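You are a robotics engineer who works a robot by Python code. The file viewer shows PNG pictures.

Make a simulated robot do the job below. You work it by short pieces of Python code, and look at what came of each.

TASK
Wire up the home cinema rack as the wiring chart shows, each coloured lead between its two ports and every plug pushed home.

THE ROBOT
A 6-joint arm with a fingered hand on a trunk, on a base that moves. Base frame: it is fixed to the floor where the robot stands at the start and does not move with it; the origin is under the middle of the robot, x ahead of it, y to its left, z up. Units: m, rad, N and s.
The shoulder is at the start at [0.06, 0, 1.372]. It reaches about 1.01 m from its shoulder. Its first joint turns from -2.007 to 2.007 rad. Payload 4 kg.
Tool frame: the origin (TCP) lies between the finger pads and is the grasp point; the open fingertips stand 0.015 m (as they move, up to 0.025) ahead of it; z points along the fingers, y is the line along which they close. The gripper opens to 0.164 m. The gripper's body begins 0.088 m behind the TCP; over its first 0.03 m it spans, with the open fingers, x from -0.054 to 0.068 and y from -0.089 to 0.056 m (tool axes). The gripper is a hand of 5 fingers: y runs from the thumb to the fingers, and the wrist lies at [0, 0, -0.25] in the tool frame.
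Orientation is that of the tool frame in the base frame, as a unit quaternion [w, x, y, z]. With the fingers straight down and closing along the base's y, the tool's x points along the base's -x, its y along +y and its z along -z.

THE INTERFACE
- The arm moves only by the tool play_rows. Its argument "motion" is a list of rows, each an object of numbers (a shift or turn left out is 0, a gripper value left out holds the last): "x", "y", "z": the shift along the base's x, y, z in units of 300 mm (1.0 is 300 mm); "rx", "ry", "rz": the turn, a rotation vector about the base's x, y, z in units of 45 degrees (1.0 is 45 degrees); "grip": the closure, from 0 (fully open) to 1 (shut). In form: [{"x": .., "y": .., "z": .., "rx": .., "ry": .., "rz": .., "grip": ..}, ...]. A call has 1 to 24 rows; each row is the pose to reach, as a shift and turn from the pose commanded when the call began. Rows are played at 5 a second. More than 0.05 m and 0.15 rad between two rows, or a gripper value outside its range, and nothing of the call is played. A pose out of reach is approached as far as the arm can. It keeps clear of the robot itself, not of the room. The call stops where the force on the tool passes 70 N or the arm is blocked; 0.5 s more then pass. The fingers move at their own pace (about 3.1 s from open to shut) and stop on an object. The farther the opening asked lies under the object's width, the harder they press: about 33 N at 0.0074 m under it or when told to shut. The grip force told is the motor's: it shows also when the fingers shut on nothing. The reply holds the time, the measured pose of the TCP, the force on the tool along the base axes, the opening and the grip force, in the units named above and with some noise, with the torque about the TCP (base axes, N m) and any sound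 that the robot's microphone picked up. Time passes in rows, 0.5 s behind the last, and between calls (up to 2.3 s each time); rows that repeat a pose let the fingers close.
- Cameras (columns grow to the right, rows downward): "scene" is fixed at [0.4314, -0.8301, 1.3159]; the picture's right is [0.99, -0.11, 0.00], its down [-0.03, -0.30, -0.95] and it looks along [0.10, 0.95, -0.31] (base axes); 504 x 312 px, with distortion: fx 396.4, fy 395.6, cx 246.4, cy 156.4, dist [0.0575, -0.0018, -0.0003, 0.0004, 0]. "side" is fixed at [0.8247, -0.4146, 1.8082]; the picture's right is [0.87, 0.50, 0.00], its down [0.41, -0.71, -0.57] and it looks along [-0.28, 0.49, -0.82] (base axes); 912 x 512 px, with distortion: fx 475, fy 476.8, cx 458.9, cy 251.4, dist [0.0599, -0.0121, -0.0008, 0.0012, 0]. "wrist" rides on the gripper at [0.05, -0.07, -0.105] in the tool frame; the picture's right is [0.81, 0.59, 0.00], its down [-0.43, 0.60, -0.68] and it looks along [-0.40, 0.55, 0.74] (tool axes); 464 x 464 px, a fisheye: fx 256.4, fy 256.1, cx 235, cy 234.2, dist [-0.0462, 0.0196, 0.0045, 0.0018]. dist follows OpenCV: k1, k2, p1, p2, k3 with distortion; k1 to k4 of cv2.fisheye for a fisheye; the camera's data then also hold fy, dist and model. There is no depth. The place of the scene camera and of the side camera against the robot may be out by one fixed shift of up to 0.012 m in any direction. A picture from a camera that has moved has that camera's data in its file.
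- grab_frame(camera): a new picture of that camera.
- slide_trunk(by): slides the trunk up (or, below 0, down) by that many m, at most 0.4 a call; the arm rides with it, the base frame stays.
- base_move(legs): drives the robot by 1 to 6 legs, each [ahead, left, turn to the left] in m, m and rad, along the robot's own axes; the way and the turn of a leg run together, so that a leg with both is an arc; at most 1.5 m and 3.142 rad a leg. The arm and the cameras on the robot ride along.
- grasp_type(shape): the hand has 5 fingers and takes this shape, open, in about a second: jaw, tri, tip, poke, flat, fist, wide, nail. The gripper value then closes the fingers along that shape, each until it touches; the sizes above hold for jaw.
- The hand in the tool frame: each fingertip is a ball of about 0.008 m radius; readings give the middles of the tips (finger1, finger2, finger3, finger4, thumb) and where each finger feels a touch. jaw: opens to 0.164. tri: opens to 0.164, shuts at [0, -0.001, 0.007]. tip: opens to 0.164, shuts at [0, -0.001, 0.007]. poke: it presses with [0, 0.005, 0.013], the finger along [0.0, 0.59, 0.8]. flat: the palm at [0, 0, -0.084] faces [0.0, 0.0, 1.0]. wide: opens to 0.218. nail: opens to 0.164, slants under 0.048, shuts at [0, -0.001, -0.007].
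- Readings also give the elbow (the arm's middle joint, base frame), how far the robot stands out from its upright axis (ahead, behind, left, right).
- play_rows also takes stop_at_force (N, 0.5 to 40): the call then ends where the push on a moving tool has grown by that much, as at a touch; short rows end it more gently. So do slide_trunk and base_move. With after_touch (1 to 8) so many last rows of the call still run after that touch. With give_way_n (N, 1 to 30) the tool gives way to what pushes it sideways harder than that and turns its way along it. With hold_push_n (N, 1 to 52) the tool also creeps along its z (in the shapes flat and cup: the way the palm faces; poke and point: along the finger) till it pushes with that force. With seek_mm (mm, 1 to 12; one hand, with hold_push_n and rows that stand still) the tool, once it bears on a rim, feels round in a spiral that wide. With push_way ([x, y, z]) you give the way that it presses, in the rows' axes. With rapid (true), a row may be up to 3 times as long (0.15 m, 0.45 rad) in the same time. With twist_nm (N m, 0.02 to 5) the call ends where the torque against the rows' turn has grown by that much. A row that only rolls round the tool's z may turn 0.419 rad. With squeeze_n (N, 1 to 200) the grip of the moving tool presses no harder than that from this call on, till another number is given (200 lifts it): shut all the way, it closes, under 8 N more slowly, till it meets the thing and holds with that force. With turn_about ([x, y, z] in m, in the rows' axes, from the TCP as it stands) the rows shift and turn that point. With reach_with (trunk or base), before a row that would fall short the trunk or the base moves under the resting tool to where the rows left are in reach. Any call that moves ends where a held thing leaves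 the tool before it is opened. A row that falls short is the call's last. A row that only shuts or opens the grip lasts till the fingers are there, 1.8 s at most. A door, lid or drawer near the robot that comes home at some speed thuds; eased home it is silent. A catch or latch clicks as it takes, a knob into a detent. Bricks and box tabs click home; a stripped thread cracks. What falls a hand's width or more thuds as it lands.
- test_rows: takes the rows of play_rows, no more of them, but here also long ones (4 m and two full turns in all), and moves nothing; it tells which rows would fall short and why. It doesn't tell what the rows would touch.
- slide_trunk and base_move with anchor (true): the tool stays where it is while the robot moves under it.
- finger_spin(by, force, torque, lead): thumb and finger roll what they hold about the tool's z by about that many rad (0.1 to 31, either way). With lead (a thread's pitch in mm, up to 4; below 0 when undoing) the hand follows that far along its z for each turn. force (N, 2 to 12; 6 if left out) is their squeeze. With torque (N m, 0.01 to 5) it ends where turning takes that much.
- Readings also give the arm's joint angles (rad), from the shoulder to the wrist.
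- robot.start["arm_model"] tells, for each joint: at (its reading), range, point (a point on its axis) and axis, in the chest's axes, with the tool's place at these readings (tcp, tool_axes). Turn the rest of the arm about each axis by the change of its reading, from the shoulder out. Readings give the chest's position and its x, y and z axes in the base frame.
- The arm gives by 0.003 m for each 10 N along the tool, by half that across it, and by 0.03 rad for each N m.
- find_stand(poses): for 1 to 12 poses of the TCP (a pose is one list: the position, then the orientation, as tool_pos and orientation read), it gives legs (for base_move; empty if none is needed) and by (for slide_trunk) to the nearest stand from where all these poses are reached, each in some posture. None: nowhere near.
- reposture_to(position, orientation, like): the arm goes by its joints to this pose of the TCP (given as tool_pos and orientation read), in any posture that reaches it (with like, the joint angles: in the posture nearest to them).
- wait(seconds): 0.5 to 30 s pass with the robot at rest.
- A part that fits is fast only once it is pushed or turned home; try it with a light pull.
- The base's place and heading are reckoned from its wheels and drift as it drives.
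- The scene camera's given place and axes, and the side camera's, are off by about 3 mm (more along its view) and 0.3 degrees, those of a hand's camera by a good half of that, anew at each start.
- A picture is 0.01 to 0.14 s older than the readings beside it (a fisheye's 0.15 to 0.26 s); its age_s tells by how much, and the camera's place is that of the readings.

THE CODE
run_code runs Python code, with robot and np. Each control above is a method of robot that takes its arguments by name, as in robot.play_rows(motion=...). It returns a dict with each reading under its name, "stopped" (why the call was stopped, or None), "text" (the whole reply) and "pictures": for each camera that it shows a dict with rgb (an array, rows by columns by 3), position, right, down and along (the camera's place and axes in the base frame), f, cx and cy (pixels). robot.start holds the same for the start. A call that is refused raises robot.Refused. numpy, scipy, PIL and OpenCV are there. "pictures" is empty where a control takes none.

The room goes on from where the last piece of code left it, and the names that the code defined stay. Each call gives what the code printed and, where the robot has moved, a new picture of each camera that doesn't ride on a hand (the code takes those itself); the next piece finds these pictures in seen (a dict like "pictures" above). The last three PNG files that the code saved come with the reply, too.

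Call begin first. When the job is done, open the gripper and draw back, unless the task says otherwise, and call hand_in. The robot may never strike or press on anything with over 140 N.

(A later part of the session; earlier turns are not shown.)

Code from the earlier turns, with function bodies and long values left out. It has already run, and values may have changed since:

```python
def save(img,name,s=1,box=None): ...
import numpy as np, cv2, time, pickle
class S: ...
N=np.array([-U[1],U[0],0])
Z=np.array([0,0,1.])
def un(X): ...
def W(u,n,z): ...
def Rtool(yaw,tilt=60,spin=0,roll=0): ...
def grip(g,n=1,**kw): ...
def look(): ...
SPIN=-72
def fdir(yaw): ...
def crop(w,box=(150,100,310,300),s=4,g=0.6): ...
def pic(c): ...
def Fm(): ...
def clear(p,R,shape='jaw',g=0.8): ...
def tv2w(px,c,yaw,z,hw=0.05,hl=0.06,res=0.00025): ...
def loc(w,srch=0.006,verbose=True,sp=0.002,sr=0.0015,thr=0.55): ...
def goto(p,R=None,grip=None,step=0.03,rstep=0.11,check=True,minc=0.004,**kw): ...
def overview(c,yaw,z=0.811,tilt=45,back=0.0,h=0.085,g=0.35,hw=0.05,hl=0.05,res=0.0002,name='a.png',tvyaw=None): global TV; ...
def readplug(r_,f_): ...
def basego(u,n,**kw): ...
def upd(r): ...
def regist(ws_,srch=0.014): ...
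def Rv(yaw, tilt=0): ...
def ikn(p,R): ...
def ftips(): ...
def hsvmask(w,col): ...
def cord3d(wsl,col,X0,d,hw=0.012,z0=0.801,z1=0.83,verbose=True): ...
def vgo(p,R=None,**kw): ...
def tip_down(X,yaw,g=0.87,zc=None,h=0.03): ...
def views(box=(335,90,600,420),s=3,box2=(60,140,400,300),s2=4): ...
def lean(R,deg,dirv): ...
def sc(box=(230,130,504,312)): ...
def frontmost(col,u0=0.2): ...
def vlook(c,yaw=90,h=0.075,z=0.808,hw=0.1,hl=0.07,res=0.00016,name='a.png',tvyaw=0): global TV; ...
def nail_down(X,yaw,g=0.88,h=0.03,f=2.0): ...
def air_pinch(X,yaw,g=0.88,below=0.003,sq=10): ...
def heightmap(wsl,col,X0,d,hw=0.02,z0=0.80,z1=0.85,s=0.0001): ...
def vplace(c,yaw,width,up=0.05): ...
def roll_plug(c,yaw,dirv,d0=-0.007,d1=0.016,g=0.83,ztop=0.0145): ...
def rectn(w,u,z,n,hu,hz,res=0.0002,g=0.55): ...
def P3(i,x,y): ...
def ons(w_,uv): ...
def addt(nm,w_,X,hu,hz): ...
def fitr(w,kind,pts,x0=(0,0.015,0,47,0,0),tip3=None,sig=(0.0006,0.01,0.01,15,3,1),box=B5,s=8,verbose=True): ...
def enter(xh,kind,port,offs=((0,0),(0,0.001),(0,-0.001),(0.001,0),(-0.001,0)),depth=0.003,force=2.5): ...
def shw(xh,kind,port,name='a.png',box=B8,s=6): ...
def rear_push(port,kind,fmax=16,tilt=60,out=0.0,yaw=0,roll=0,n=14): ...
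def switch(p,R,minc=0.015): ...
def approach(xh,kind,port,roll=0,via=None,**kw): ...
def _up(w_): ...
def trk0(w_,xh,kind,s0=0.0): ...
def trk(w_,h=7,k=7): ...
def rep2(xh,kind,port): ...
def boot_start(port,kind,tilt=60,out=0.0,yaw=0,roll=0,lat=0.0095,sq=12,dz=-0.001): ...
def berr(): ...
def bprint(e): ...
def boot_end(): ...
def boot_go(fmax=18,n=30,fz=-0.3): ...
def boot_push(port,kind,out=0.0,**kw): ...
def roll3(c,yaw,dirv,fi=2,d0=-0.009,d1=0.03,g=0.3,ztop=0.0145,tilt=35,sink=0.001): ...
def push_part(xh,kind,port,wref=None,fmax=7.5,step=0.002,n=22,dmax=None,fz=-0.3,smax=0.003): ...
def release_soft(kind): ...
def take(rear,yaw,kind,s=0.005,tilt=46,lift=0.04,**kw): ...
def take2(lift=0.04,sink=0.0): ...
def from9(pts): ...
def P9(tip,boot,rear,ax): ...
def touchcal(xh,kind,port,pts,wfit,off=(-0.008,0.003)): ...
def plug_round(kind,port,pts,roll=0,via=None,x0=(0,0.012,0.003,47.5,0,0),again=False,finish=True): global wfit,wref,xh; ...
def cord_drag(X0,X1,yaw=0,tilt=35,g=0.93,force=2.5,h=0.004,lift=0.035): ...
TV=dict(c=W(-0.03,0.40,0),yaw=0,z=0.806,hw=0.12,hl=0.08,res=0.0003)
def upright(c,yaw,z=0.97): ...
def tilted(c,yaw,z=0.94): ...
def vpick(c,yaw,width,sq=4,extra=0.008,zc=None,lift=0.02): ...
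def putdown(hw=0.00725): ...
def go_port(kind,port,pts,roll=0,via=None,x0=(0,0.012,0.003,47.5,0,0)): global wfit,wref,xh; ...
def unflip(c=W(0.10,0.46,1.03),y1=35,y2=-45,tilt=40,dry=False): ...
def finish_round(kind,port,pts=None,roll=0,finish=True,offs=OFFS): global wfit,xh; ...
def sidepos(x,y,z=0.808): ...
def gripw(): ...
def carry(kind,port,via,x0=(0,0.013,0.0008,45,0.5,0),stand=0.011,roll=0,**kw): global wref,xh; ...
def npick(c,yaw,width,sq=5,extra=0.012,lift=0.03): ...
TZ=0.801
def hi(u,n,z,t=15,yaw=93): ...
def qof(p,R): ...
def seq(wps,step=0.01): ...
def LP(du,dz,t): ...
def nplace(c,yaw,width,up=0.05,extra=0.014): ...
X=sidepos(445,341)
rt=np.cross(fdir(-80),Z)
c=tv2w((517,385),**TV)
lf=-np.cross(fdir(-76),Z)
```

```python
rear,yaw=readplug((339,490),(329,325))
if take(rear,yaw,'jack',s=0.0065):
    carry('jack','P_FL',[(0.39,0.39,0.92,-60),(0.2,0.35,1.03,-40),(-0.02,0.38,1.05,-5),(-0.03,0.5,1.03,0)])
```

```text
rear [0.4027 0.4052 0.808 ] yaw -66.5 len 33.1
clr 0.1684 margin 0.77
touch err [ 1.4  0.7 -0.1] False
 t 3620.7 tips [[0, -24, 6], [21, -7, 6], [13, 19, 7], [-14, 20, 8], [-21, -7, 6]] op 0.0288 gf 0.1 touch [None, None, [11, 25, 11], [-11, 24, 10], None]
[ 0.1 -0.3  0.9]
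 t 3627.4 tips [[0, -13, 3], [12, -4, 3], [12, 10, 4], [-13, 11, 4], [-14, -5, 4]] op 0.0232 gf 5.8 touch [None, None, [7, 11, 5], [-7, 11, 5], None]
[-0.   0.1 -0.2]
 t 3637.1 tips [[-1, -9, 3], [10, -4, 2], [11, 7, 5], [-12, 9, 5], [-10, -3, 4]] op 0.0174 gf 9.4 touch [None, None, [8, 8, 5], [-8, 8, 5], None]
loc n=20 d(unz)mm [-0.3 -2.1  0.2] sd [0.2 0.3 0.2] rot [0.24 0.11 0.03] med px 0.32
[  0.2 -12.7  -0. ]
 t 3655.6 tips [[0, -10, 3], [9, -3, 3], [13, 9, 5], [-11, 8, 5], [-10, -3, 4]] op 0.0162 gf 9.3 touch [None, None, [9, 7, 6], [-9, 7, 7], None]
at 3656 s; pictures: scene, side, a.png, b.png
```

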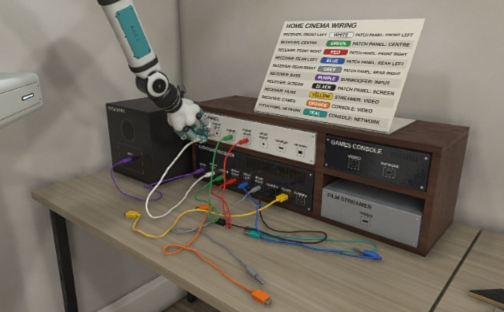

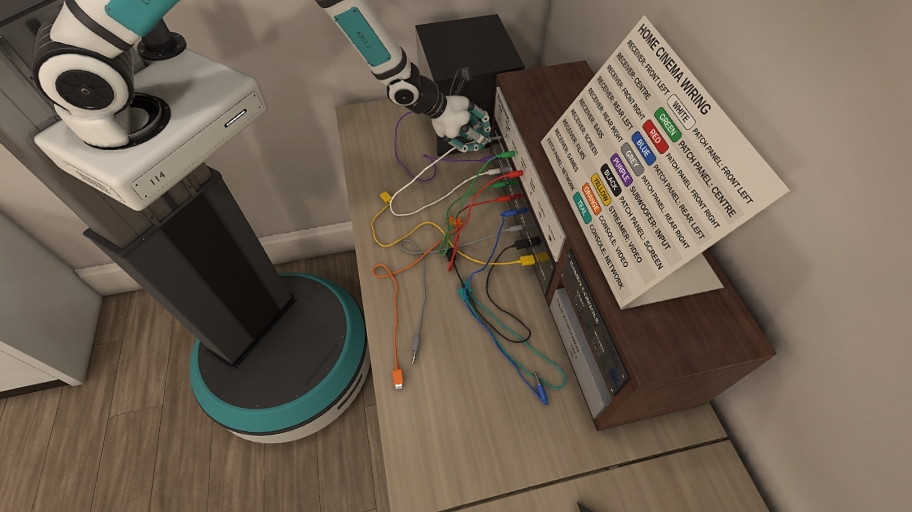

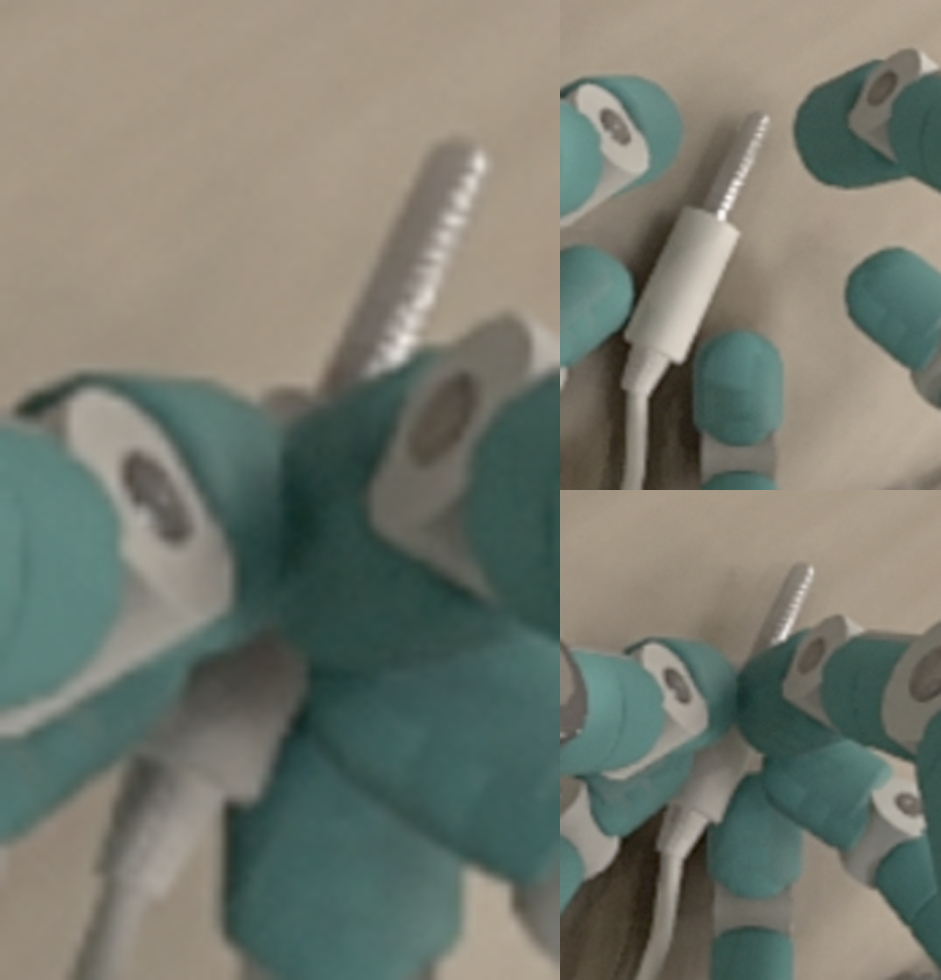

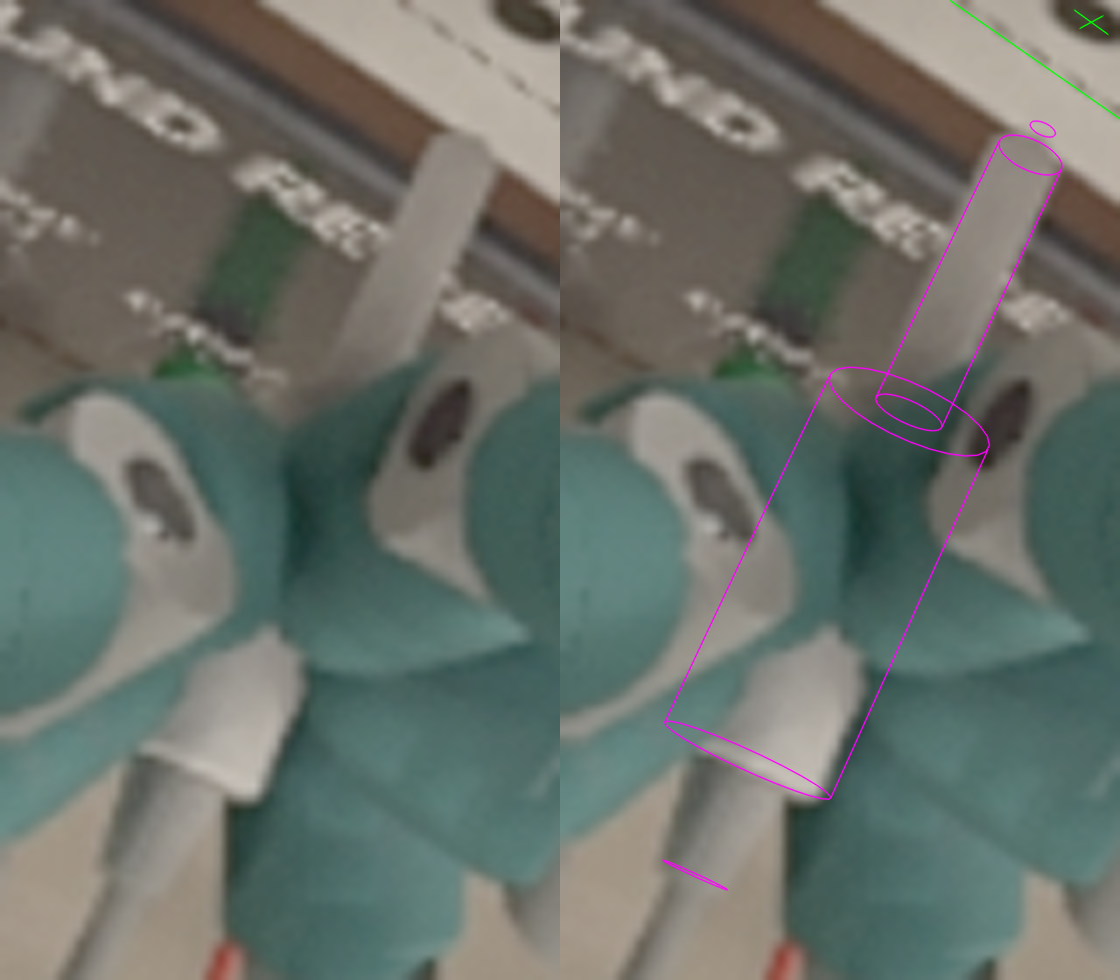

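```python
d=finish_round('jack','P_FL',P9((474,129),(132,882),(197,775),(385,320)))
```

```text
fit [-0.1 12.9 -0.2] [45.6  1.2  0. ] res [-0.3 -0.1  0.6  0.3 -1.3 -0.9 -0.5]
servo 1 [-7.8 -7.2  3.6]
touch [-8.1  0.2  2.6] [-0.1 -1.  -0.6] True
fit [-0.1 13.1 -0.3] [45.2  1.3  0. ] res [-0.2 -0.2  0.4  0.7 -1.4 -0.6 -0.5  0.1  0.   0.2]
servo 1 [-0.2 -2.6  2.1]
  try [-0.3  3.4  1.2] [ 0.1  0.3 -0.3]
[-0.4  5.4  2. ] F [-0.4 -0.2 -0.2] slip -0.0 (1.00) depth 5.4 0.0162 9.1
[-0.5  7.3  2. ] F [-0.5 -0.5 -0.3] slip -0.0 (1.00) depth 7.3 0.0162 9.1
[-0.7  8.8  1.5] F [-0.2  0.5 -0.2] slip 0.1 (1.00) depth 8.9 0.0162 8.8
[-0.4 10.3  2. ] F [-0.5 -2.2  0. ] slip -0.0 (0.99) depth 10.3 0.0162 9.1
[-0.4 11.6  1.5] F [-0.7 -4.9  0.2] slip -0.0 (1.00) depth 11.6 0.0162 8.9
[-0.8 12.7  1. ] F [-0.4 -7.9  1. ] slip -0.2 (0.99) depth 12.5 0.0162 8.9
release [[0.2, -4.2, 0.8], [-0.0, -3.5, 2.7], [-0.3, 0.9, 1.3], [-0.1, -0.3, -0.1], [-0.0, 0.0, -0.0]]
[ -0.6 -20.1   5.7] [ 0.4 -4.4 -0.4]
[ -0.2 -17.5   6. ] [ 0.1 -3.1  0. ]
[ -0.4 -15.2   7. ] [-0.2 -4.2 -0.2]
[ -0.8 -14.    6.9] [ 0.2 -5.5 -0.7]
[-0.9 -8.6  7. ] [-0.  -7.1  6.4]
[  0.6 -10.4   6.5] [-1.5 -9.1  5.3]
[  0.4 -10.2   6.8] [ -1.  -12.9   4.8]
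[ 0.3 -9.2  7.1] [ -1.2 -12.9   2.4]
[ 0.7 -5.3  8.1] [-0.7 -9.6  0.7]
[ 0.5 -2.3  8.5] [ 0.1 -8.9  0.1]
[ 0.3 -0.5  8.8] [ 0.3 -8.9  0.3]
SOUND heard snap
[0.6 1.2 9.3] [ 0.  -9.3  0. ]
[0.3 1.8 9.1] [  0.1 -13.4   0.7]
 t 3730.4 tips [[2, -10, 12], [4, 2, 9], [9, 11, 11], [-6, 9, 8], [-7, -2, 9]] op 0.0002 gf 5.0 touch [None, None, [6, 11, 15], [-4, 7, 13], None]
snap True
at 3736 s; pictures: scene, side, c.png, b.png, a.png
```

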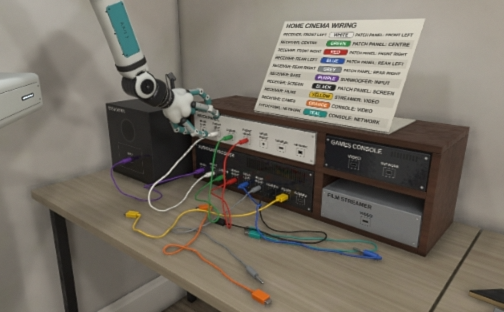

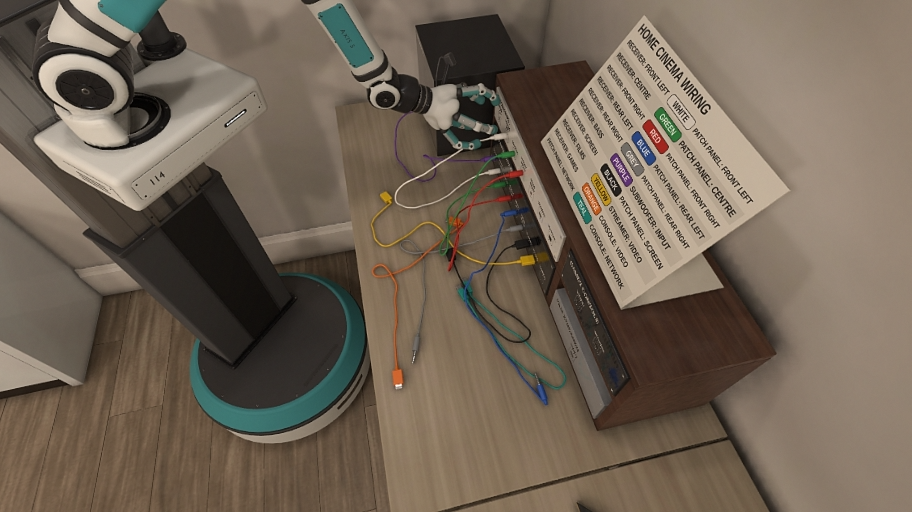

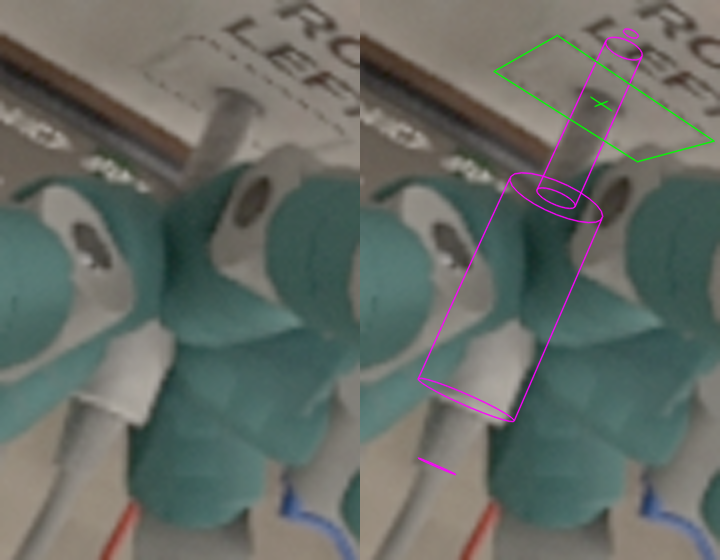

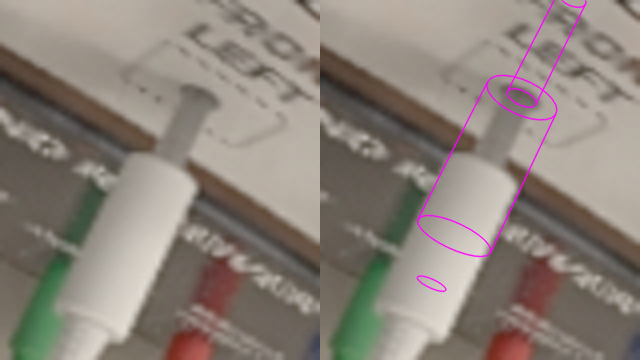

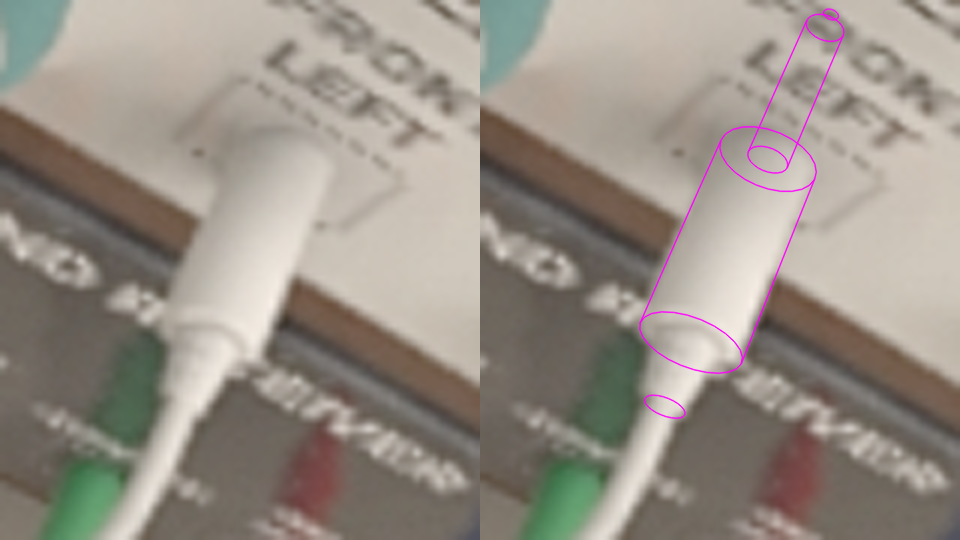

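```python
boot_start.__defaults__=(60,0.0,0,0,0.0095,12,-0.0005)
goto(W(0.05,0.40,1.12),Rtool(0,50,SPIN),minc=0.005)
basego(0.22,-0.15)
ws_=[]
for u,n,z in [(0.22,0.52,1.08),(0.52,0.52,0.97)]:
    goto(W(u,n,z),Rtool(0,58,SPIN),grip=0.3,minc=0.015);ws_.append(look())
regist(ws_);print(S.q);loc(S.w);views()
```

```text
None [ 0.2132 -0.1472  0.    ] -0.041838113208675795
loc n=11 d(unz)mm [ 2.8 -1.9 -0. ] sd [0.7 0.7 0.5] rot [ 0.04  0.15 -0.01] med px 0.16
loc n=15 d(unz)mm [ 2.8 -2.1  1. ] sd [0.4 0.5 0.3] rot [-0.01 -0.02 -0.03] med px 0.18
yaw corr deg -0.059 shift at rack [ 2.7 -2.   0.5]
[-0.182  1.038  0.     1.794 -0.721 -0.766  2.121]
loc n=15 d(unz)mm [0.1 0.1 0.9] sd [0.3 0.3 0.3] rot [-0.01 -0.01  0.01] med px 0.2
at 3746 s; pictures: scene, side, b.png, c.png
```

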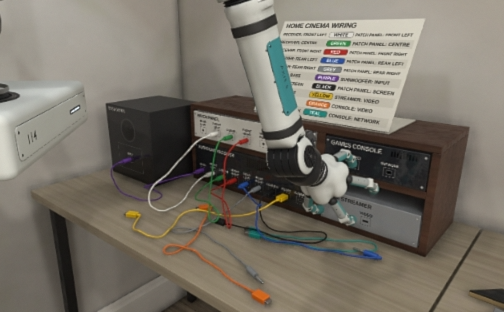

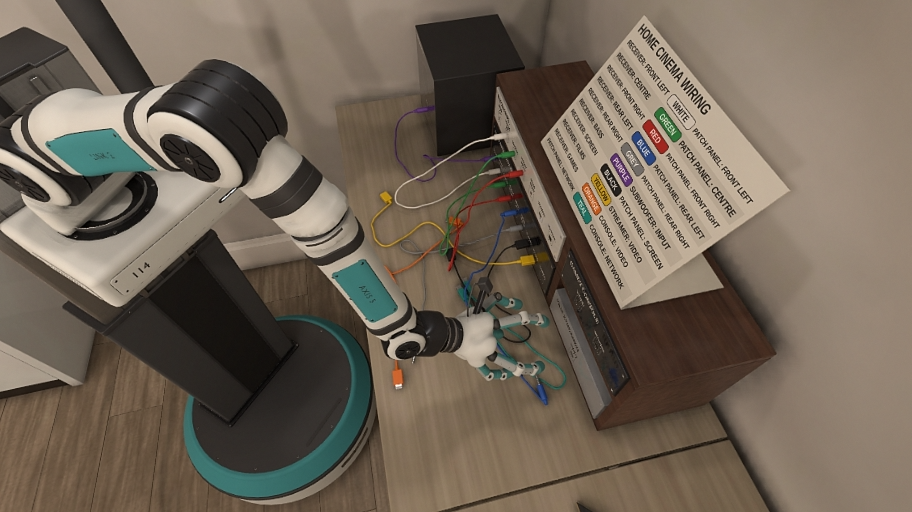

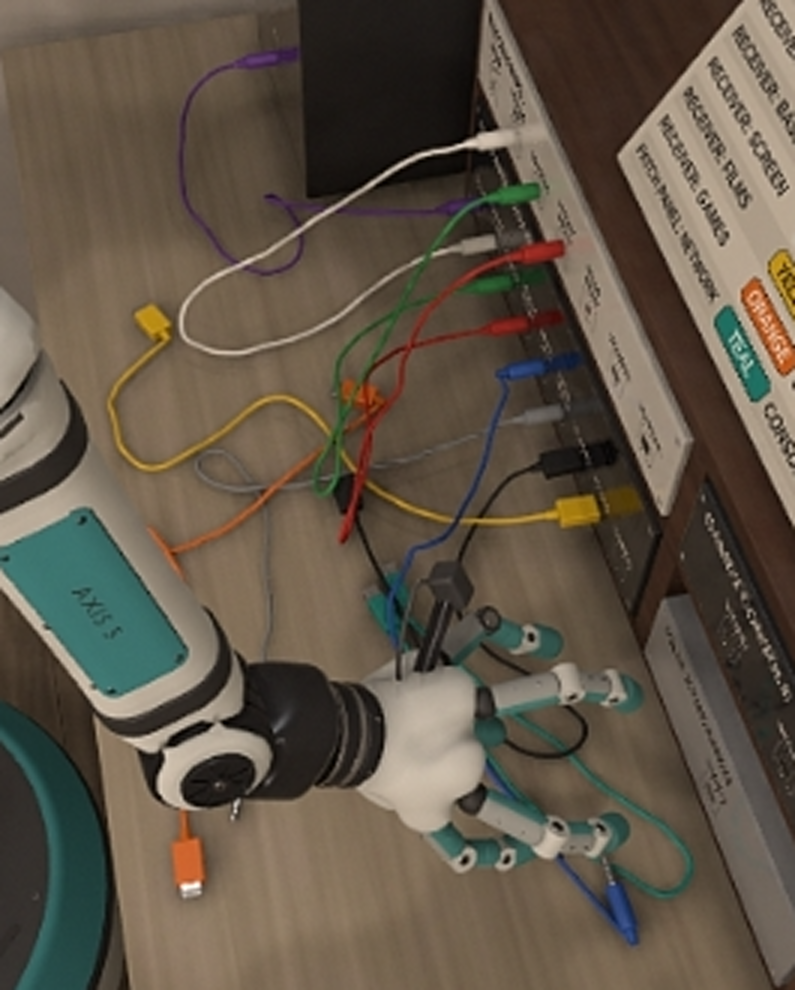

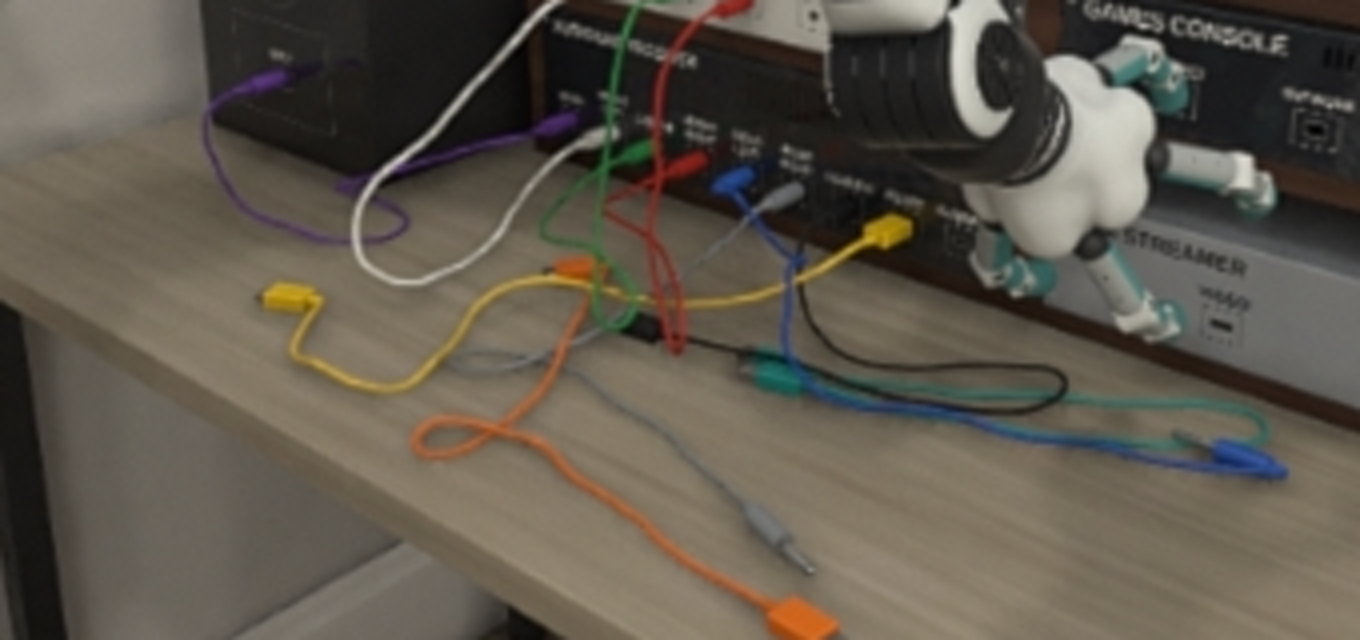

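```python
import inspect
views()
print(un(S.p),S.q,S.r['shape'])
```

```text
[0.5219 0.5134 0.9692] [-0.182  1.038  0.     1.794 -0.721 -0.766  2.121] jaw
at 3746 s; pictures: b.png, c.png
```

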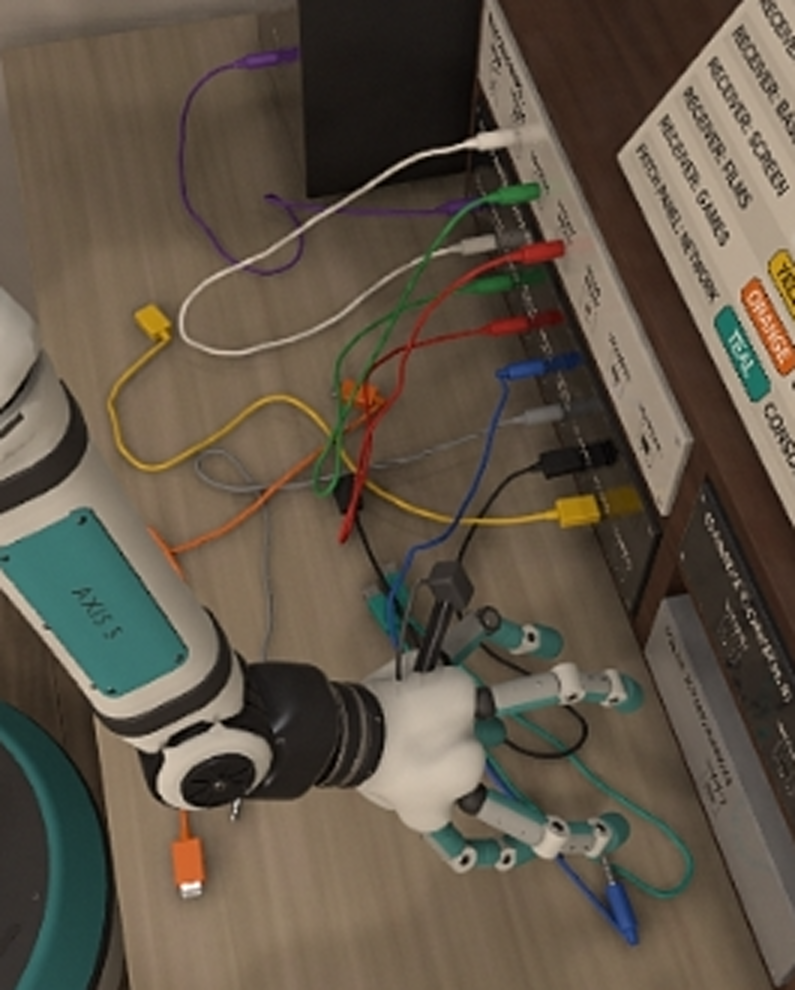

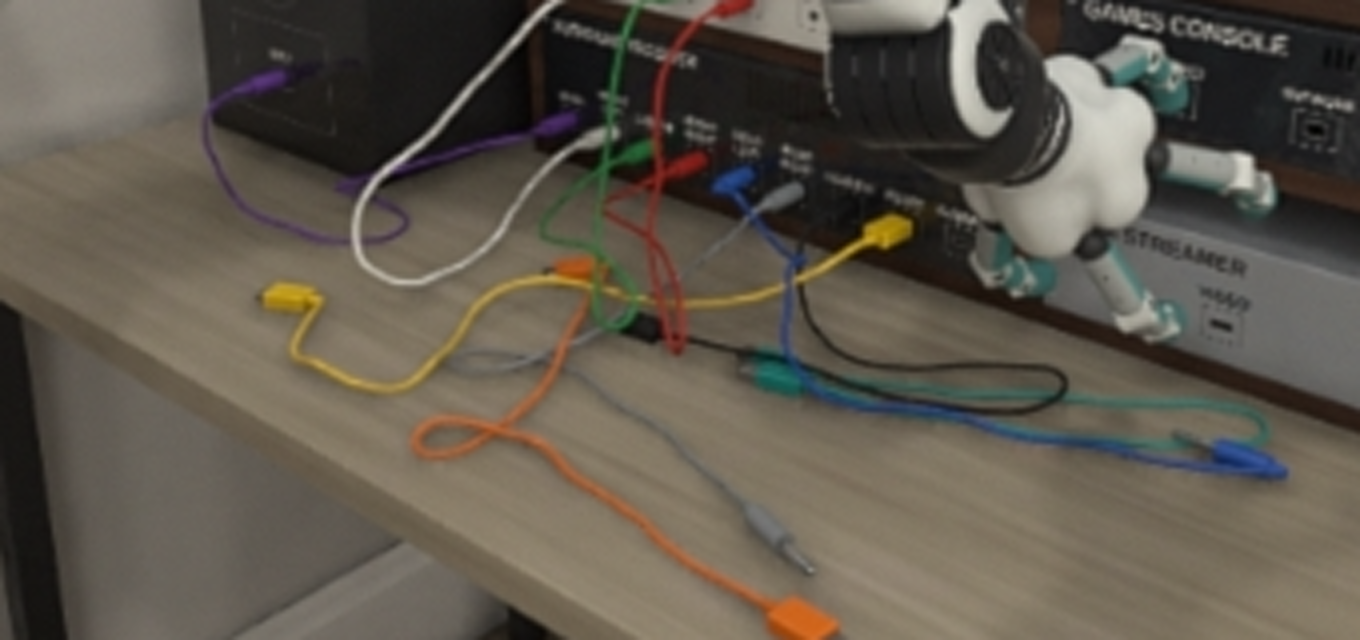

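```python
upright(W(0.56,0.48,0),85,z=0.97)
w=vlook(W(0.585,0.52,0),yaw=85,h=0.075,hw=0.1,hl=0.08,res=0.0002)
print(un(S.p),S.q)
```

```text
[0.5841 0.5237 0.8769] [-0.278  1.461  0.     0.731  0.     0.948 -0.387]
at 3759 s; pictures: scene, side, a.png
```

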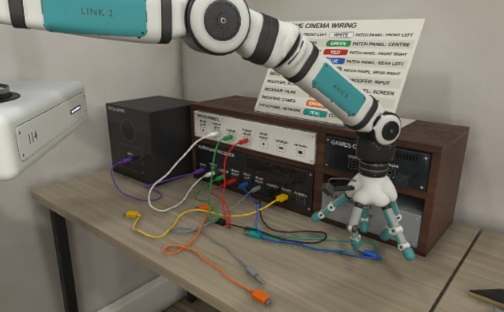

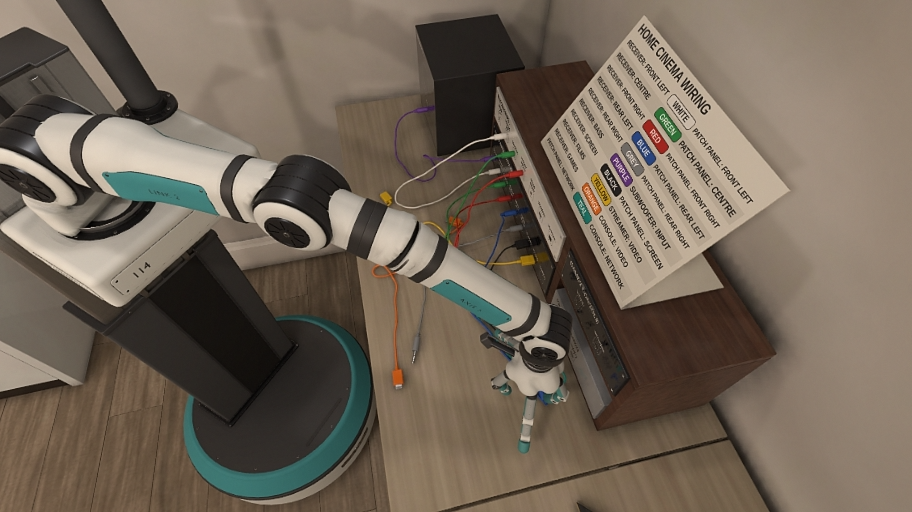

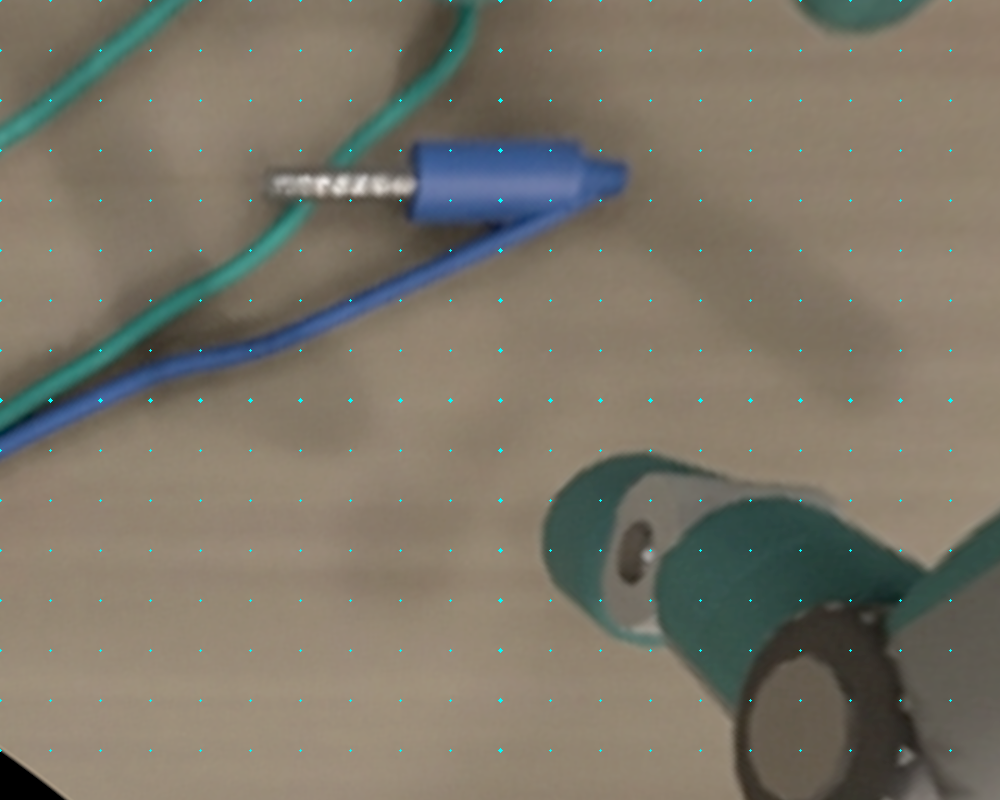

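```python
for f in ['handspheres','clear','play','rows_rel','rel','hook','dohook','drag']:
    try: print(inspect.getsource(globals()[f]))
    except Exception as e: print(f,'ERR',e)
rear,yaw=readplug((582,182),(413,184))
for sh in ['jaw','tip','nail']:
    try: print(sh,clear(W(0.582,0.564,TZ+0.01),Rv(90),sh,0.84),clear(S.p,S.R,sh,0.6))
    except Exception as e: print(sh,e)
a=pic('side');save(a['rgb'],'b.png',6,(470,280,630,460))
```

```text
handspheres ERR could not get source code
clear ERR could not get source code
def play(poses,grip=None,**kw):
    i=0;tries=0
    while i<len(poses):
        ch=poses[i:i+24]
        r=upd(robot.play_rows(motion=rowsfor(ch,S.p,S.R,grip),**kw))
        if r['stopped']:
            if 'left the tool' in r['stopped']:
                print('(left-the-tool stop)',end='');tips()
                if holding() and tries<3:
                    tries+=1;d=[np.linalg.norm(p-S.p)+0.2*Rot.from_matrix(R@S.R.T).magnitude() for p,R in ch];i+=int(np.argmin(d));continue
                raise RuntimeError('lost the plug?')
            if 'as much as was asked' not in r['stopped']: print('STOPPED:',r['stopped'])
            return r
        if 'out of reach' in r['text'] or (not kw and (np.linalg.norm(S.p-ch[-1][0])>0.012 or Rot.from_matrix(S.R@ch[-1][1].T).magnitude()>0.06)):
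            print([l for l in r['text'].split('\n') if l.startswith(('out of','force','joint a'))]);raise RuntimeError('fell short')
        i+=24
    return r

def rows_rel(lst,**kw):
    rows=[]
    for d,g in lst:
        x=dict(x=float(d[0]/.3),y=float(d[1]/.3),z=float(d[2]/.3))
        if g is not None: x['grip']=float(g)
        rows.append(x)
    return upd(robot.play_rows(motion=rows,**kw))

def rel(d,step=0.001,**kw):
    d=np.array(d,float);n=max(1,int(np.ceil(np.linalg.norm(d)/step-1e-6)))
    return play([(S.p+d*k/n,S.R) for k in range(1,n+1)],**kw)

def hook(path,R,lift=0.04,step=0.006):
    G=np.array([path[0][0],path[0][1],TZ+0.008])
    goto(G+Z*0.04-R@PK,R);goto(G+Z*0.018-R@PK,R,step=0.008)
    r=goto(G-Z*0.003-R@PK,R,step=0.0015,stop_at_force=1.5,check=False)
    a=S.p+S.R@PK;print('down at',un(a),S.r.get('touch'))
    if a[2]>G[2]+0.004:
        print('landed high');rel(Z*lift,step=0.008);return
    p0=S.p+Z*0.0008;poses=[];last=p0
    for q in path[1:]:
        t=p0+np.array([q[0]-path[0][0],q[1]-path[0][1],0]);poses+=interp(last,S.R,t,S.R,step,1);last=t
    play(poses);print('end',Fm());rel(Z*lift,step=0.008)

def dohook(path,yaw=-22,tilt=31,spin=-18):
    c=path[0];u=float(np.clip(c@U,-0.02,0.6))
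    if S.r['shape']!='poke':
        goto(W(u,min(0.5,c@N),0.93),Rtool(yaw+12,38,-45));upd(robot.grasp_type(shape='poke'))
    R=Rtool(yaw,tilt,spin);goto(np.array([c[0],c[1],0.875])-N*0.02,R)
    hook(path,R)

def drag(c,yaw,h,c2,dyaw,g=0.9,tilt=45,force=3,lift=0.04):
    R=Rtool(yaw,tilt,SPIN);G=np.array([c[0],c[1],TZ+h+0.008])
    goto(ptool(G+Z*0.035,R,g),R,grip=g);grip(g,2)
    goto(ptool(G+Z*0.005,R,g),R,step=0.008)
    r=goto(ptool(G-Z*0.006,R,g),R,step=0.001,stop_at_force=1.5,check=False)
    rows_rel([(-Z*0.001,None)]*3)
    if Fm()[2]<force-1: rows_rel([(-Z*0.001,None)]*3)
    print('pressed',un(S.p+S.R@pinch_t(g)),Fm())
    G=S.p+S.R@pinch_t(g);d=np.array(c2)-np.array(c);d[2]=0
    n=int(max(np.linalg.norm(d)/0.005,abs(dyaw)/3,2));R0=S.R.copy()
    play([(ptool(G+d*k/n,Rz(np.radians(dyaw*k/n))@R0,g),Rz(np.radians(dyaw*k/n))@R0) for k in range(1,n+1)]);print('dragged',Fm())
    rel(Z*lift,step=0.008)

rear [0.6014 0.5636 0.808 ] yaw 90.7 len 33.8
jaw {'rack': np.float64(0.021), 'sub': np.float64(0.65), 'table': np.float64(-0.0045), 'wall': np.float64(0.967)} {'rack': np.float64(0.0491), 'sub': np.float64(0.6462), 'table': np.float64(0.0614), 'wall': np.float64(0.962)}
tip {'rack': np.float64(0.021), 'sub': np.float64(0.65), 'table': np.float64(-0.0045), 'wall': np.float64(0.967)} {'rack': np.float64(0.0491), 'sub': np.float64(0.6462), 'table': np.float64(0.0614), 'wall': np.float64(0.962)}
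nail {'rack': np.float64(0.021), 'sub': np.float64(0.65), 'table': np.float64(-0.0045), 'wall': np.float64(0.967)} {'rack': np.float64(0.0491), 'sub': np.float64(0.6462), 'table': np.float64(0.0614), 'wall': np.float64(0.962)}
at 3759 s; pictures: b.png
```

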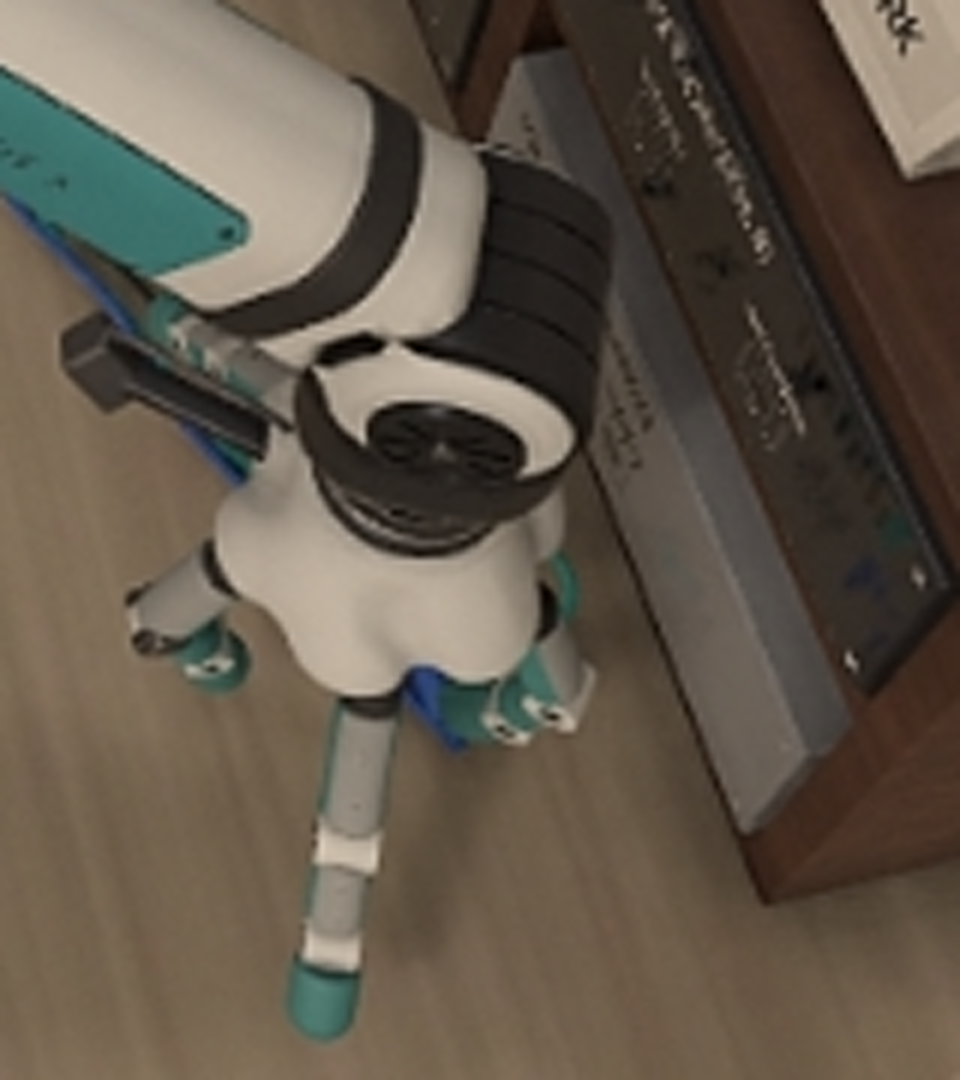

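```python
c=rear+fdir(yaw)*0.020
npick(c,yaw,0.0145,extra=0.010)
grip(1.0,2,squeeze_n=7);look();ftips()
```

```text
nail [[113, -37, -11], [12, 16, -8], [-12, 16, -7], [-113, -37, -11], [0, -20, -7]] 0.0243 0.0 None
['force: [-0.2, 0.2, 0.1]', 'joint angles: [-0.29, 1.78, 0.0, 0.183, 0.003, 1.175, -0.431]', 'out of reach, approached as far as the arm can: row 3 (row 3: the arm is stretched; short by 0.015 m and 0.017 rad)']
Traceback (most recent call last):
  File "code292", line 2, in <module>
    npick(c,yaw,0.0145,extra=0.010)
    ~~~~~^^^^^^^^^^^^^^^^^^^^^^^^^^
  File "code269", line 6, in npick
    vgo(P_+Z*0.03,R);look();e=S.p-(P_+Z*0.03);e[2]=0
    ~~~^^^^^^^^^^^^^
  File "code144", line 4, in vgo
    return play(interp(S.p,S.R,np.array(p,float),R,kw.pop('step',0.02),kw.pop('rstep',0.1)),kw.pop('grip',None),**kw)
  File "code75", line 18, in play
    print([l for l in r['text'].split('\n') if l.startswith(('out of','force','joint a'))]);raise RuntimeError('fell short')
                                                                                            ^^^^^^^^^^^^^^^^^^^^^^^^^^^^^^^^
RuntimeError: fell short
at 3765 s; pictures: scene, side
```

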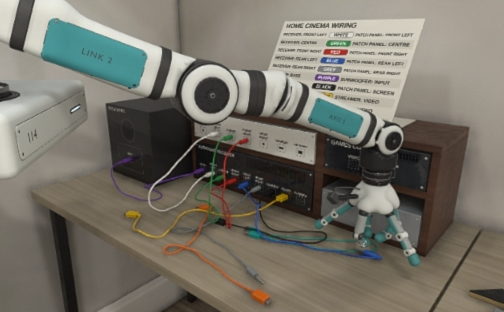

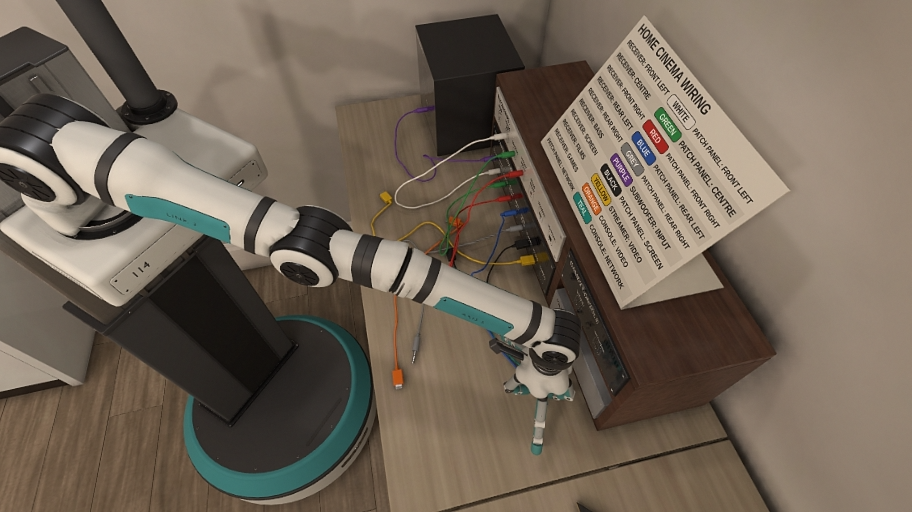

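```python
look();print(un(S.p))
vgo(W(0.56,0.50,0.90),Rv(90));vgo(W(0.55,0.48,1.03),Rv(90))
upd(robot.slide_trunk(by=-0.13));look();print(un(S.p),S.q,S.r['chest'] if 'chest' in S.r else list(S.r.keys()))
print(ikn(np.array([c[0],c[1],TZ+0.005]),Rv(yaw)))
```

```text
[0.5836 0.5452 0.852 ]
[0.5501 0.4836 0.8988] [-0.295  0.974  0.     1.26   0.     0.911 -0.456] ['stopped', 'text', 'time', 'tool_pos', 'orientation', 'force', 'mean force', 'moment', 'opening', 'grip_force', 'shape', 'fingertips', 'joint angles', 'elbow', 'trunk travel left (down, up)', 'robot x, y, heading', 'stands out', 'chest position', 'chest axes', 'pictures']
[-0.3034  1.5565  0.      0.3852  0.0009  1.1982 -0.4618]
at 3772 s; pictures: scene, side
```

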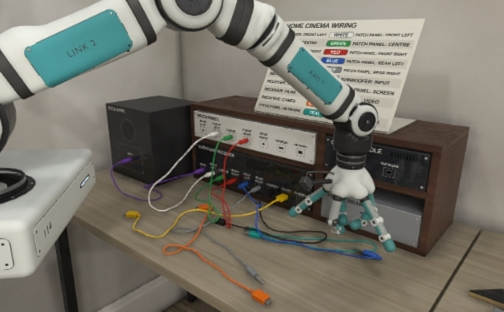

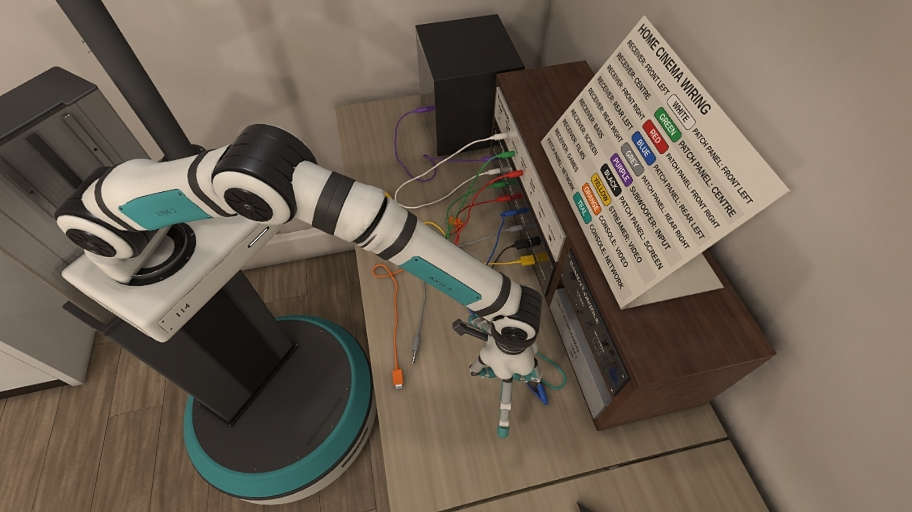

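```python
vgo(W(0.58,0.545,0.86),Rv(yaw))
npick(c,yaw,0.0145,extra=0.010)
grip(1.0,2,squeeze_n=7);look();ftips()
```

```text
nail [[113, -37, -11], [12, 16, -8], [-12, 16, -7], [-113, -37, -11], [0, -20, -7]] 0.0243 0.1 None
down err [1.6 1.5 2. ] [ 0.  -0.4  1.6]
nail [[100, -32, -1], [8, 11, -7], [-8, 12, -7], [-100, -32, -1], [0, -13, -7]] 0.0104 5.2 [[0.0988, -0.0326, 0.0059], [0.0071, 0.0046, -0.0044], [-0.0083, 0.0062, -0.0032], [-0.0999, -0.0318, 0.006], [-0.0003, -0.008, -0.0052]]
[2.6 1.2 3.3] [-0.1 -0.3  5.6]
nail [[94, -30, 3], [8, 11, -7], [-8, 12, -7], [-94, -30, 3], [0, -13, -7]] 0.0104 5.6 [None, [0.007, 0.0054, -0.0039], [-0.0083, 0.0067, -0.003], None, [-0.0001, -0.0084, -0.0051]]
nail [[90, -29, 5], [8, 10, -7], [-7, 12, -7], [-90, -29, 5], [0, -14, -8]] 0.0102 6.8 [None, [0.0062, 0.0057, -0.0043], [-0.0067, 0.0053, -0.004], None, [0.0001, -0.0077, -0.0059]]
at 3788 s; pictures: scene, side, a.png
```

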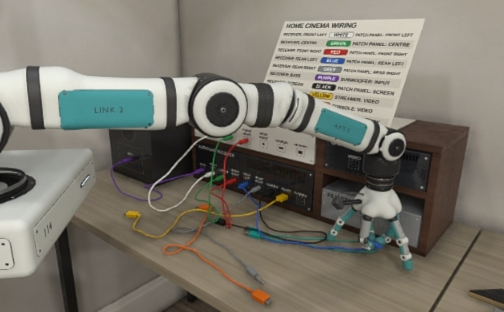

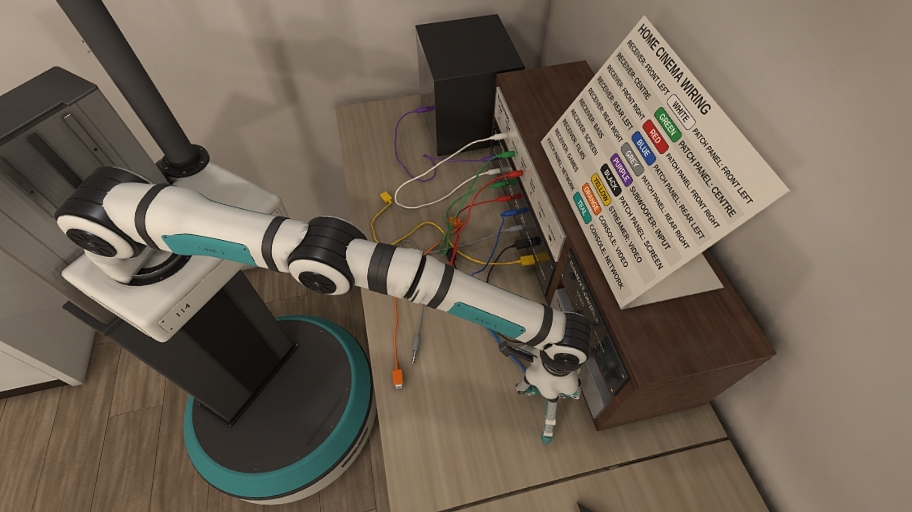

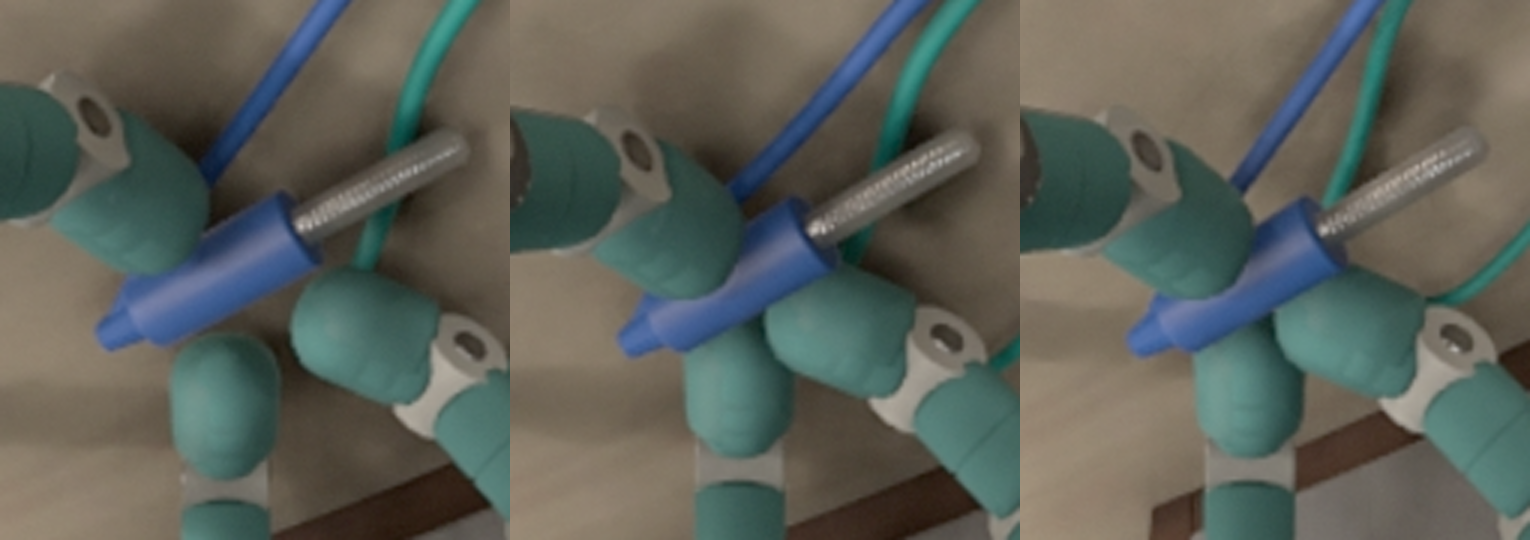

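```python
vgo(W(0.575,0.47,0.86),Rv(80),step=0.012)
print(ikn(W(0.58,0.42,0.85),Rv(0)),ikn(W(0.6,0.40,0.85),Rv(-100)))
vgo(W(0.58,0.42,0.85),Rv(0),step=0.012,rstep=0.08);look();ftips();save(crop(S.w,(60,30,400,400),2,0.7),'a.png');print(Fm())
```

```text
[-0.2053  0.9625  0.      1.4269  0.0012  0.7505  1.022 ] [-0.1602  0.9492  0.      1.454   0.0014  0.7367  2.7221]
nail [[90, -29, 5], [7, 10, -7], [-8, 10, -7], [-88, -30, 6], [1, -14, -6]] 0.0101 6.9 [None, [0.0068, 0.0049, -0.0034], [-0.0079, 0.0062, -0.0043], None, [0.0002, -0.008, -0.0052]]
[ 0.1701 -0.0087 -0.2   ]
at 3796 s; pictures: scene, side, a.png
```

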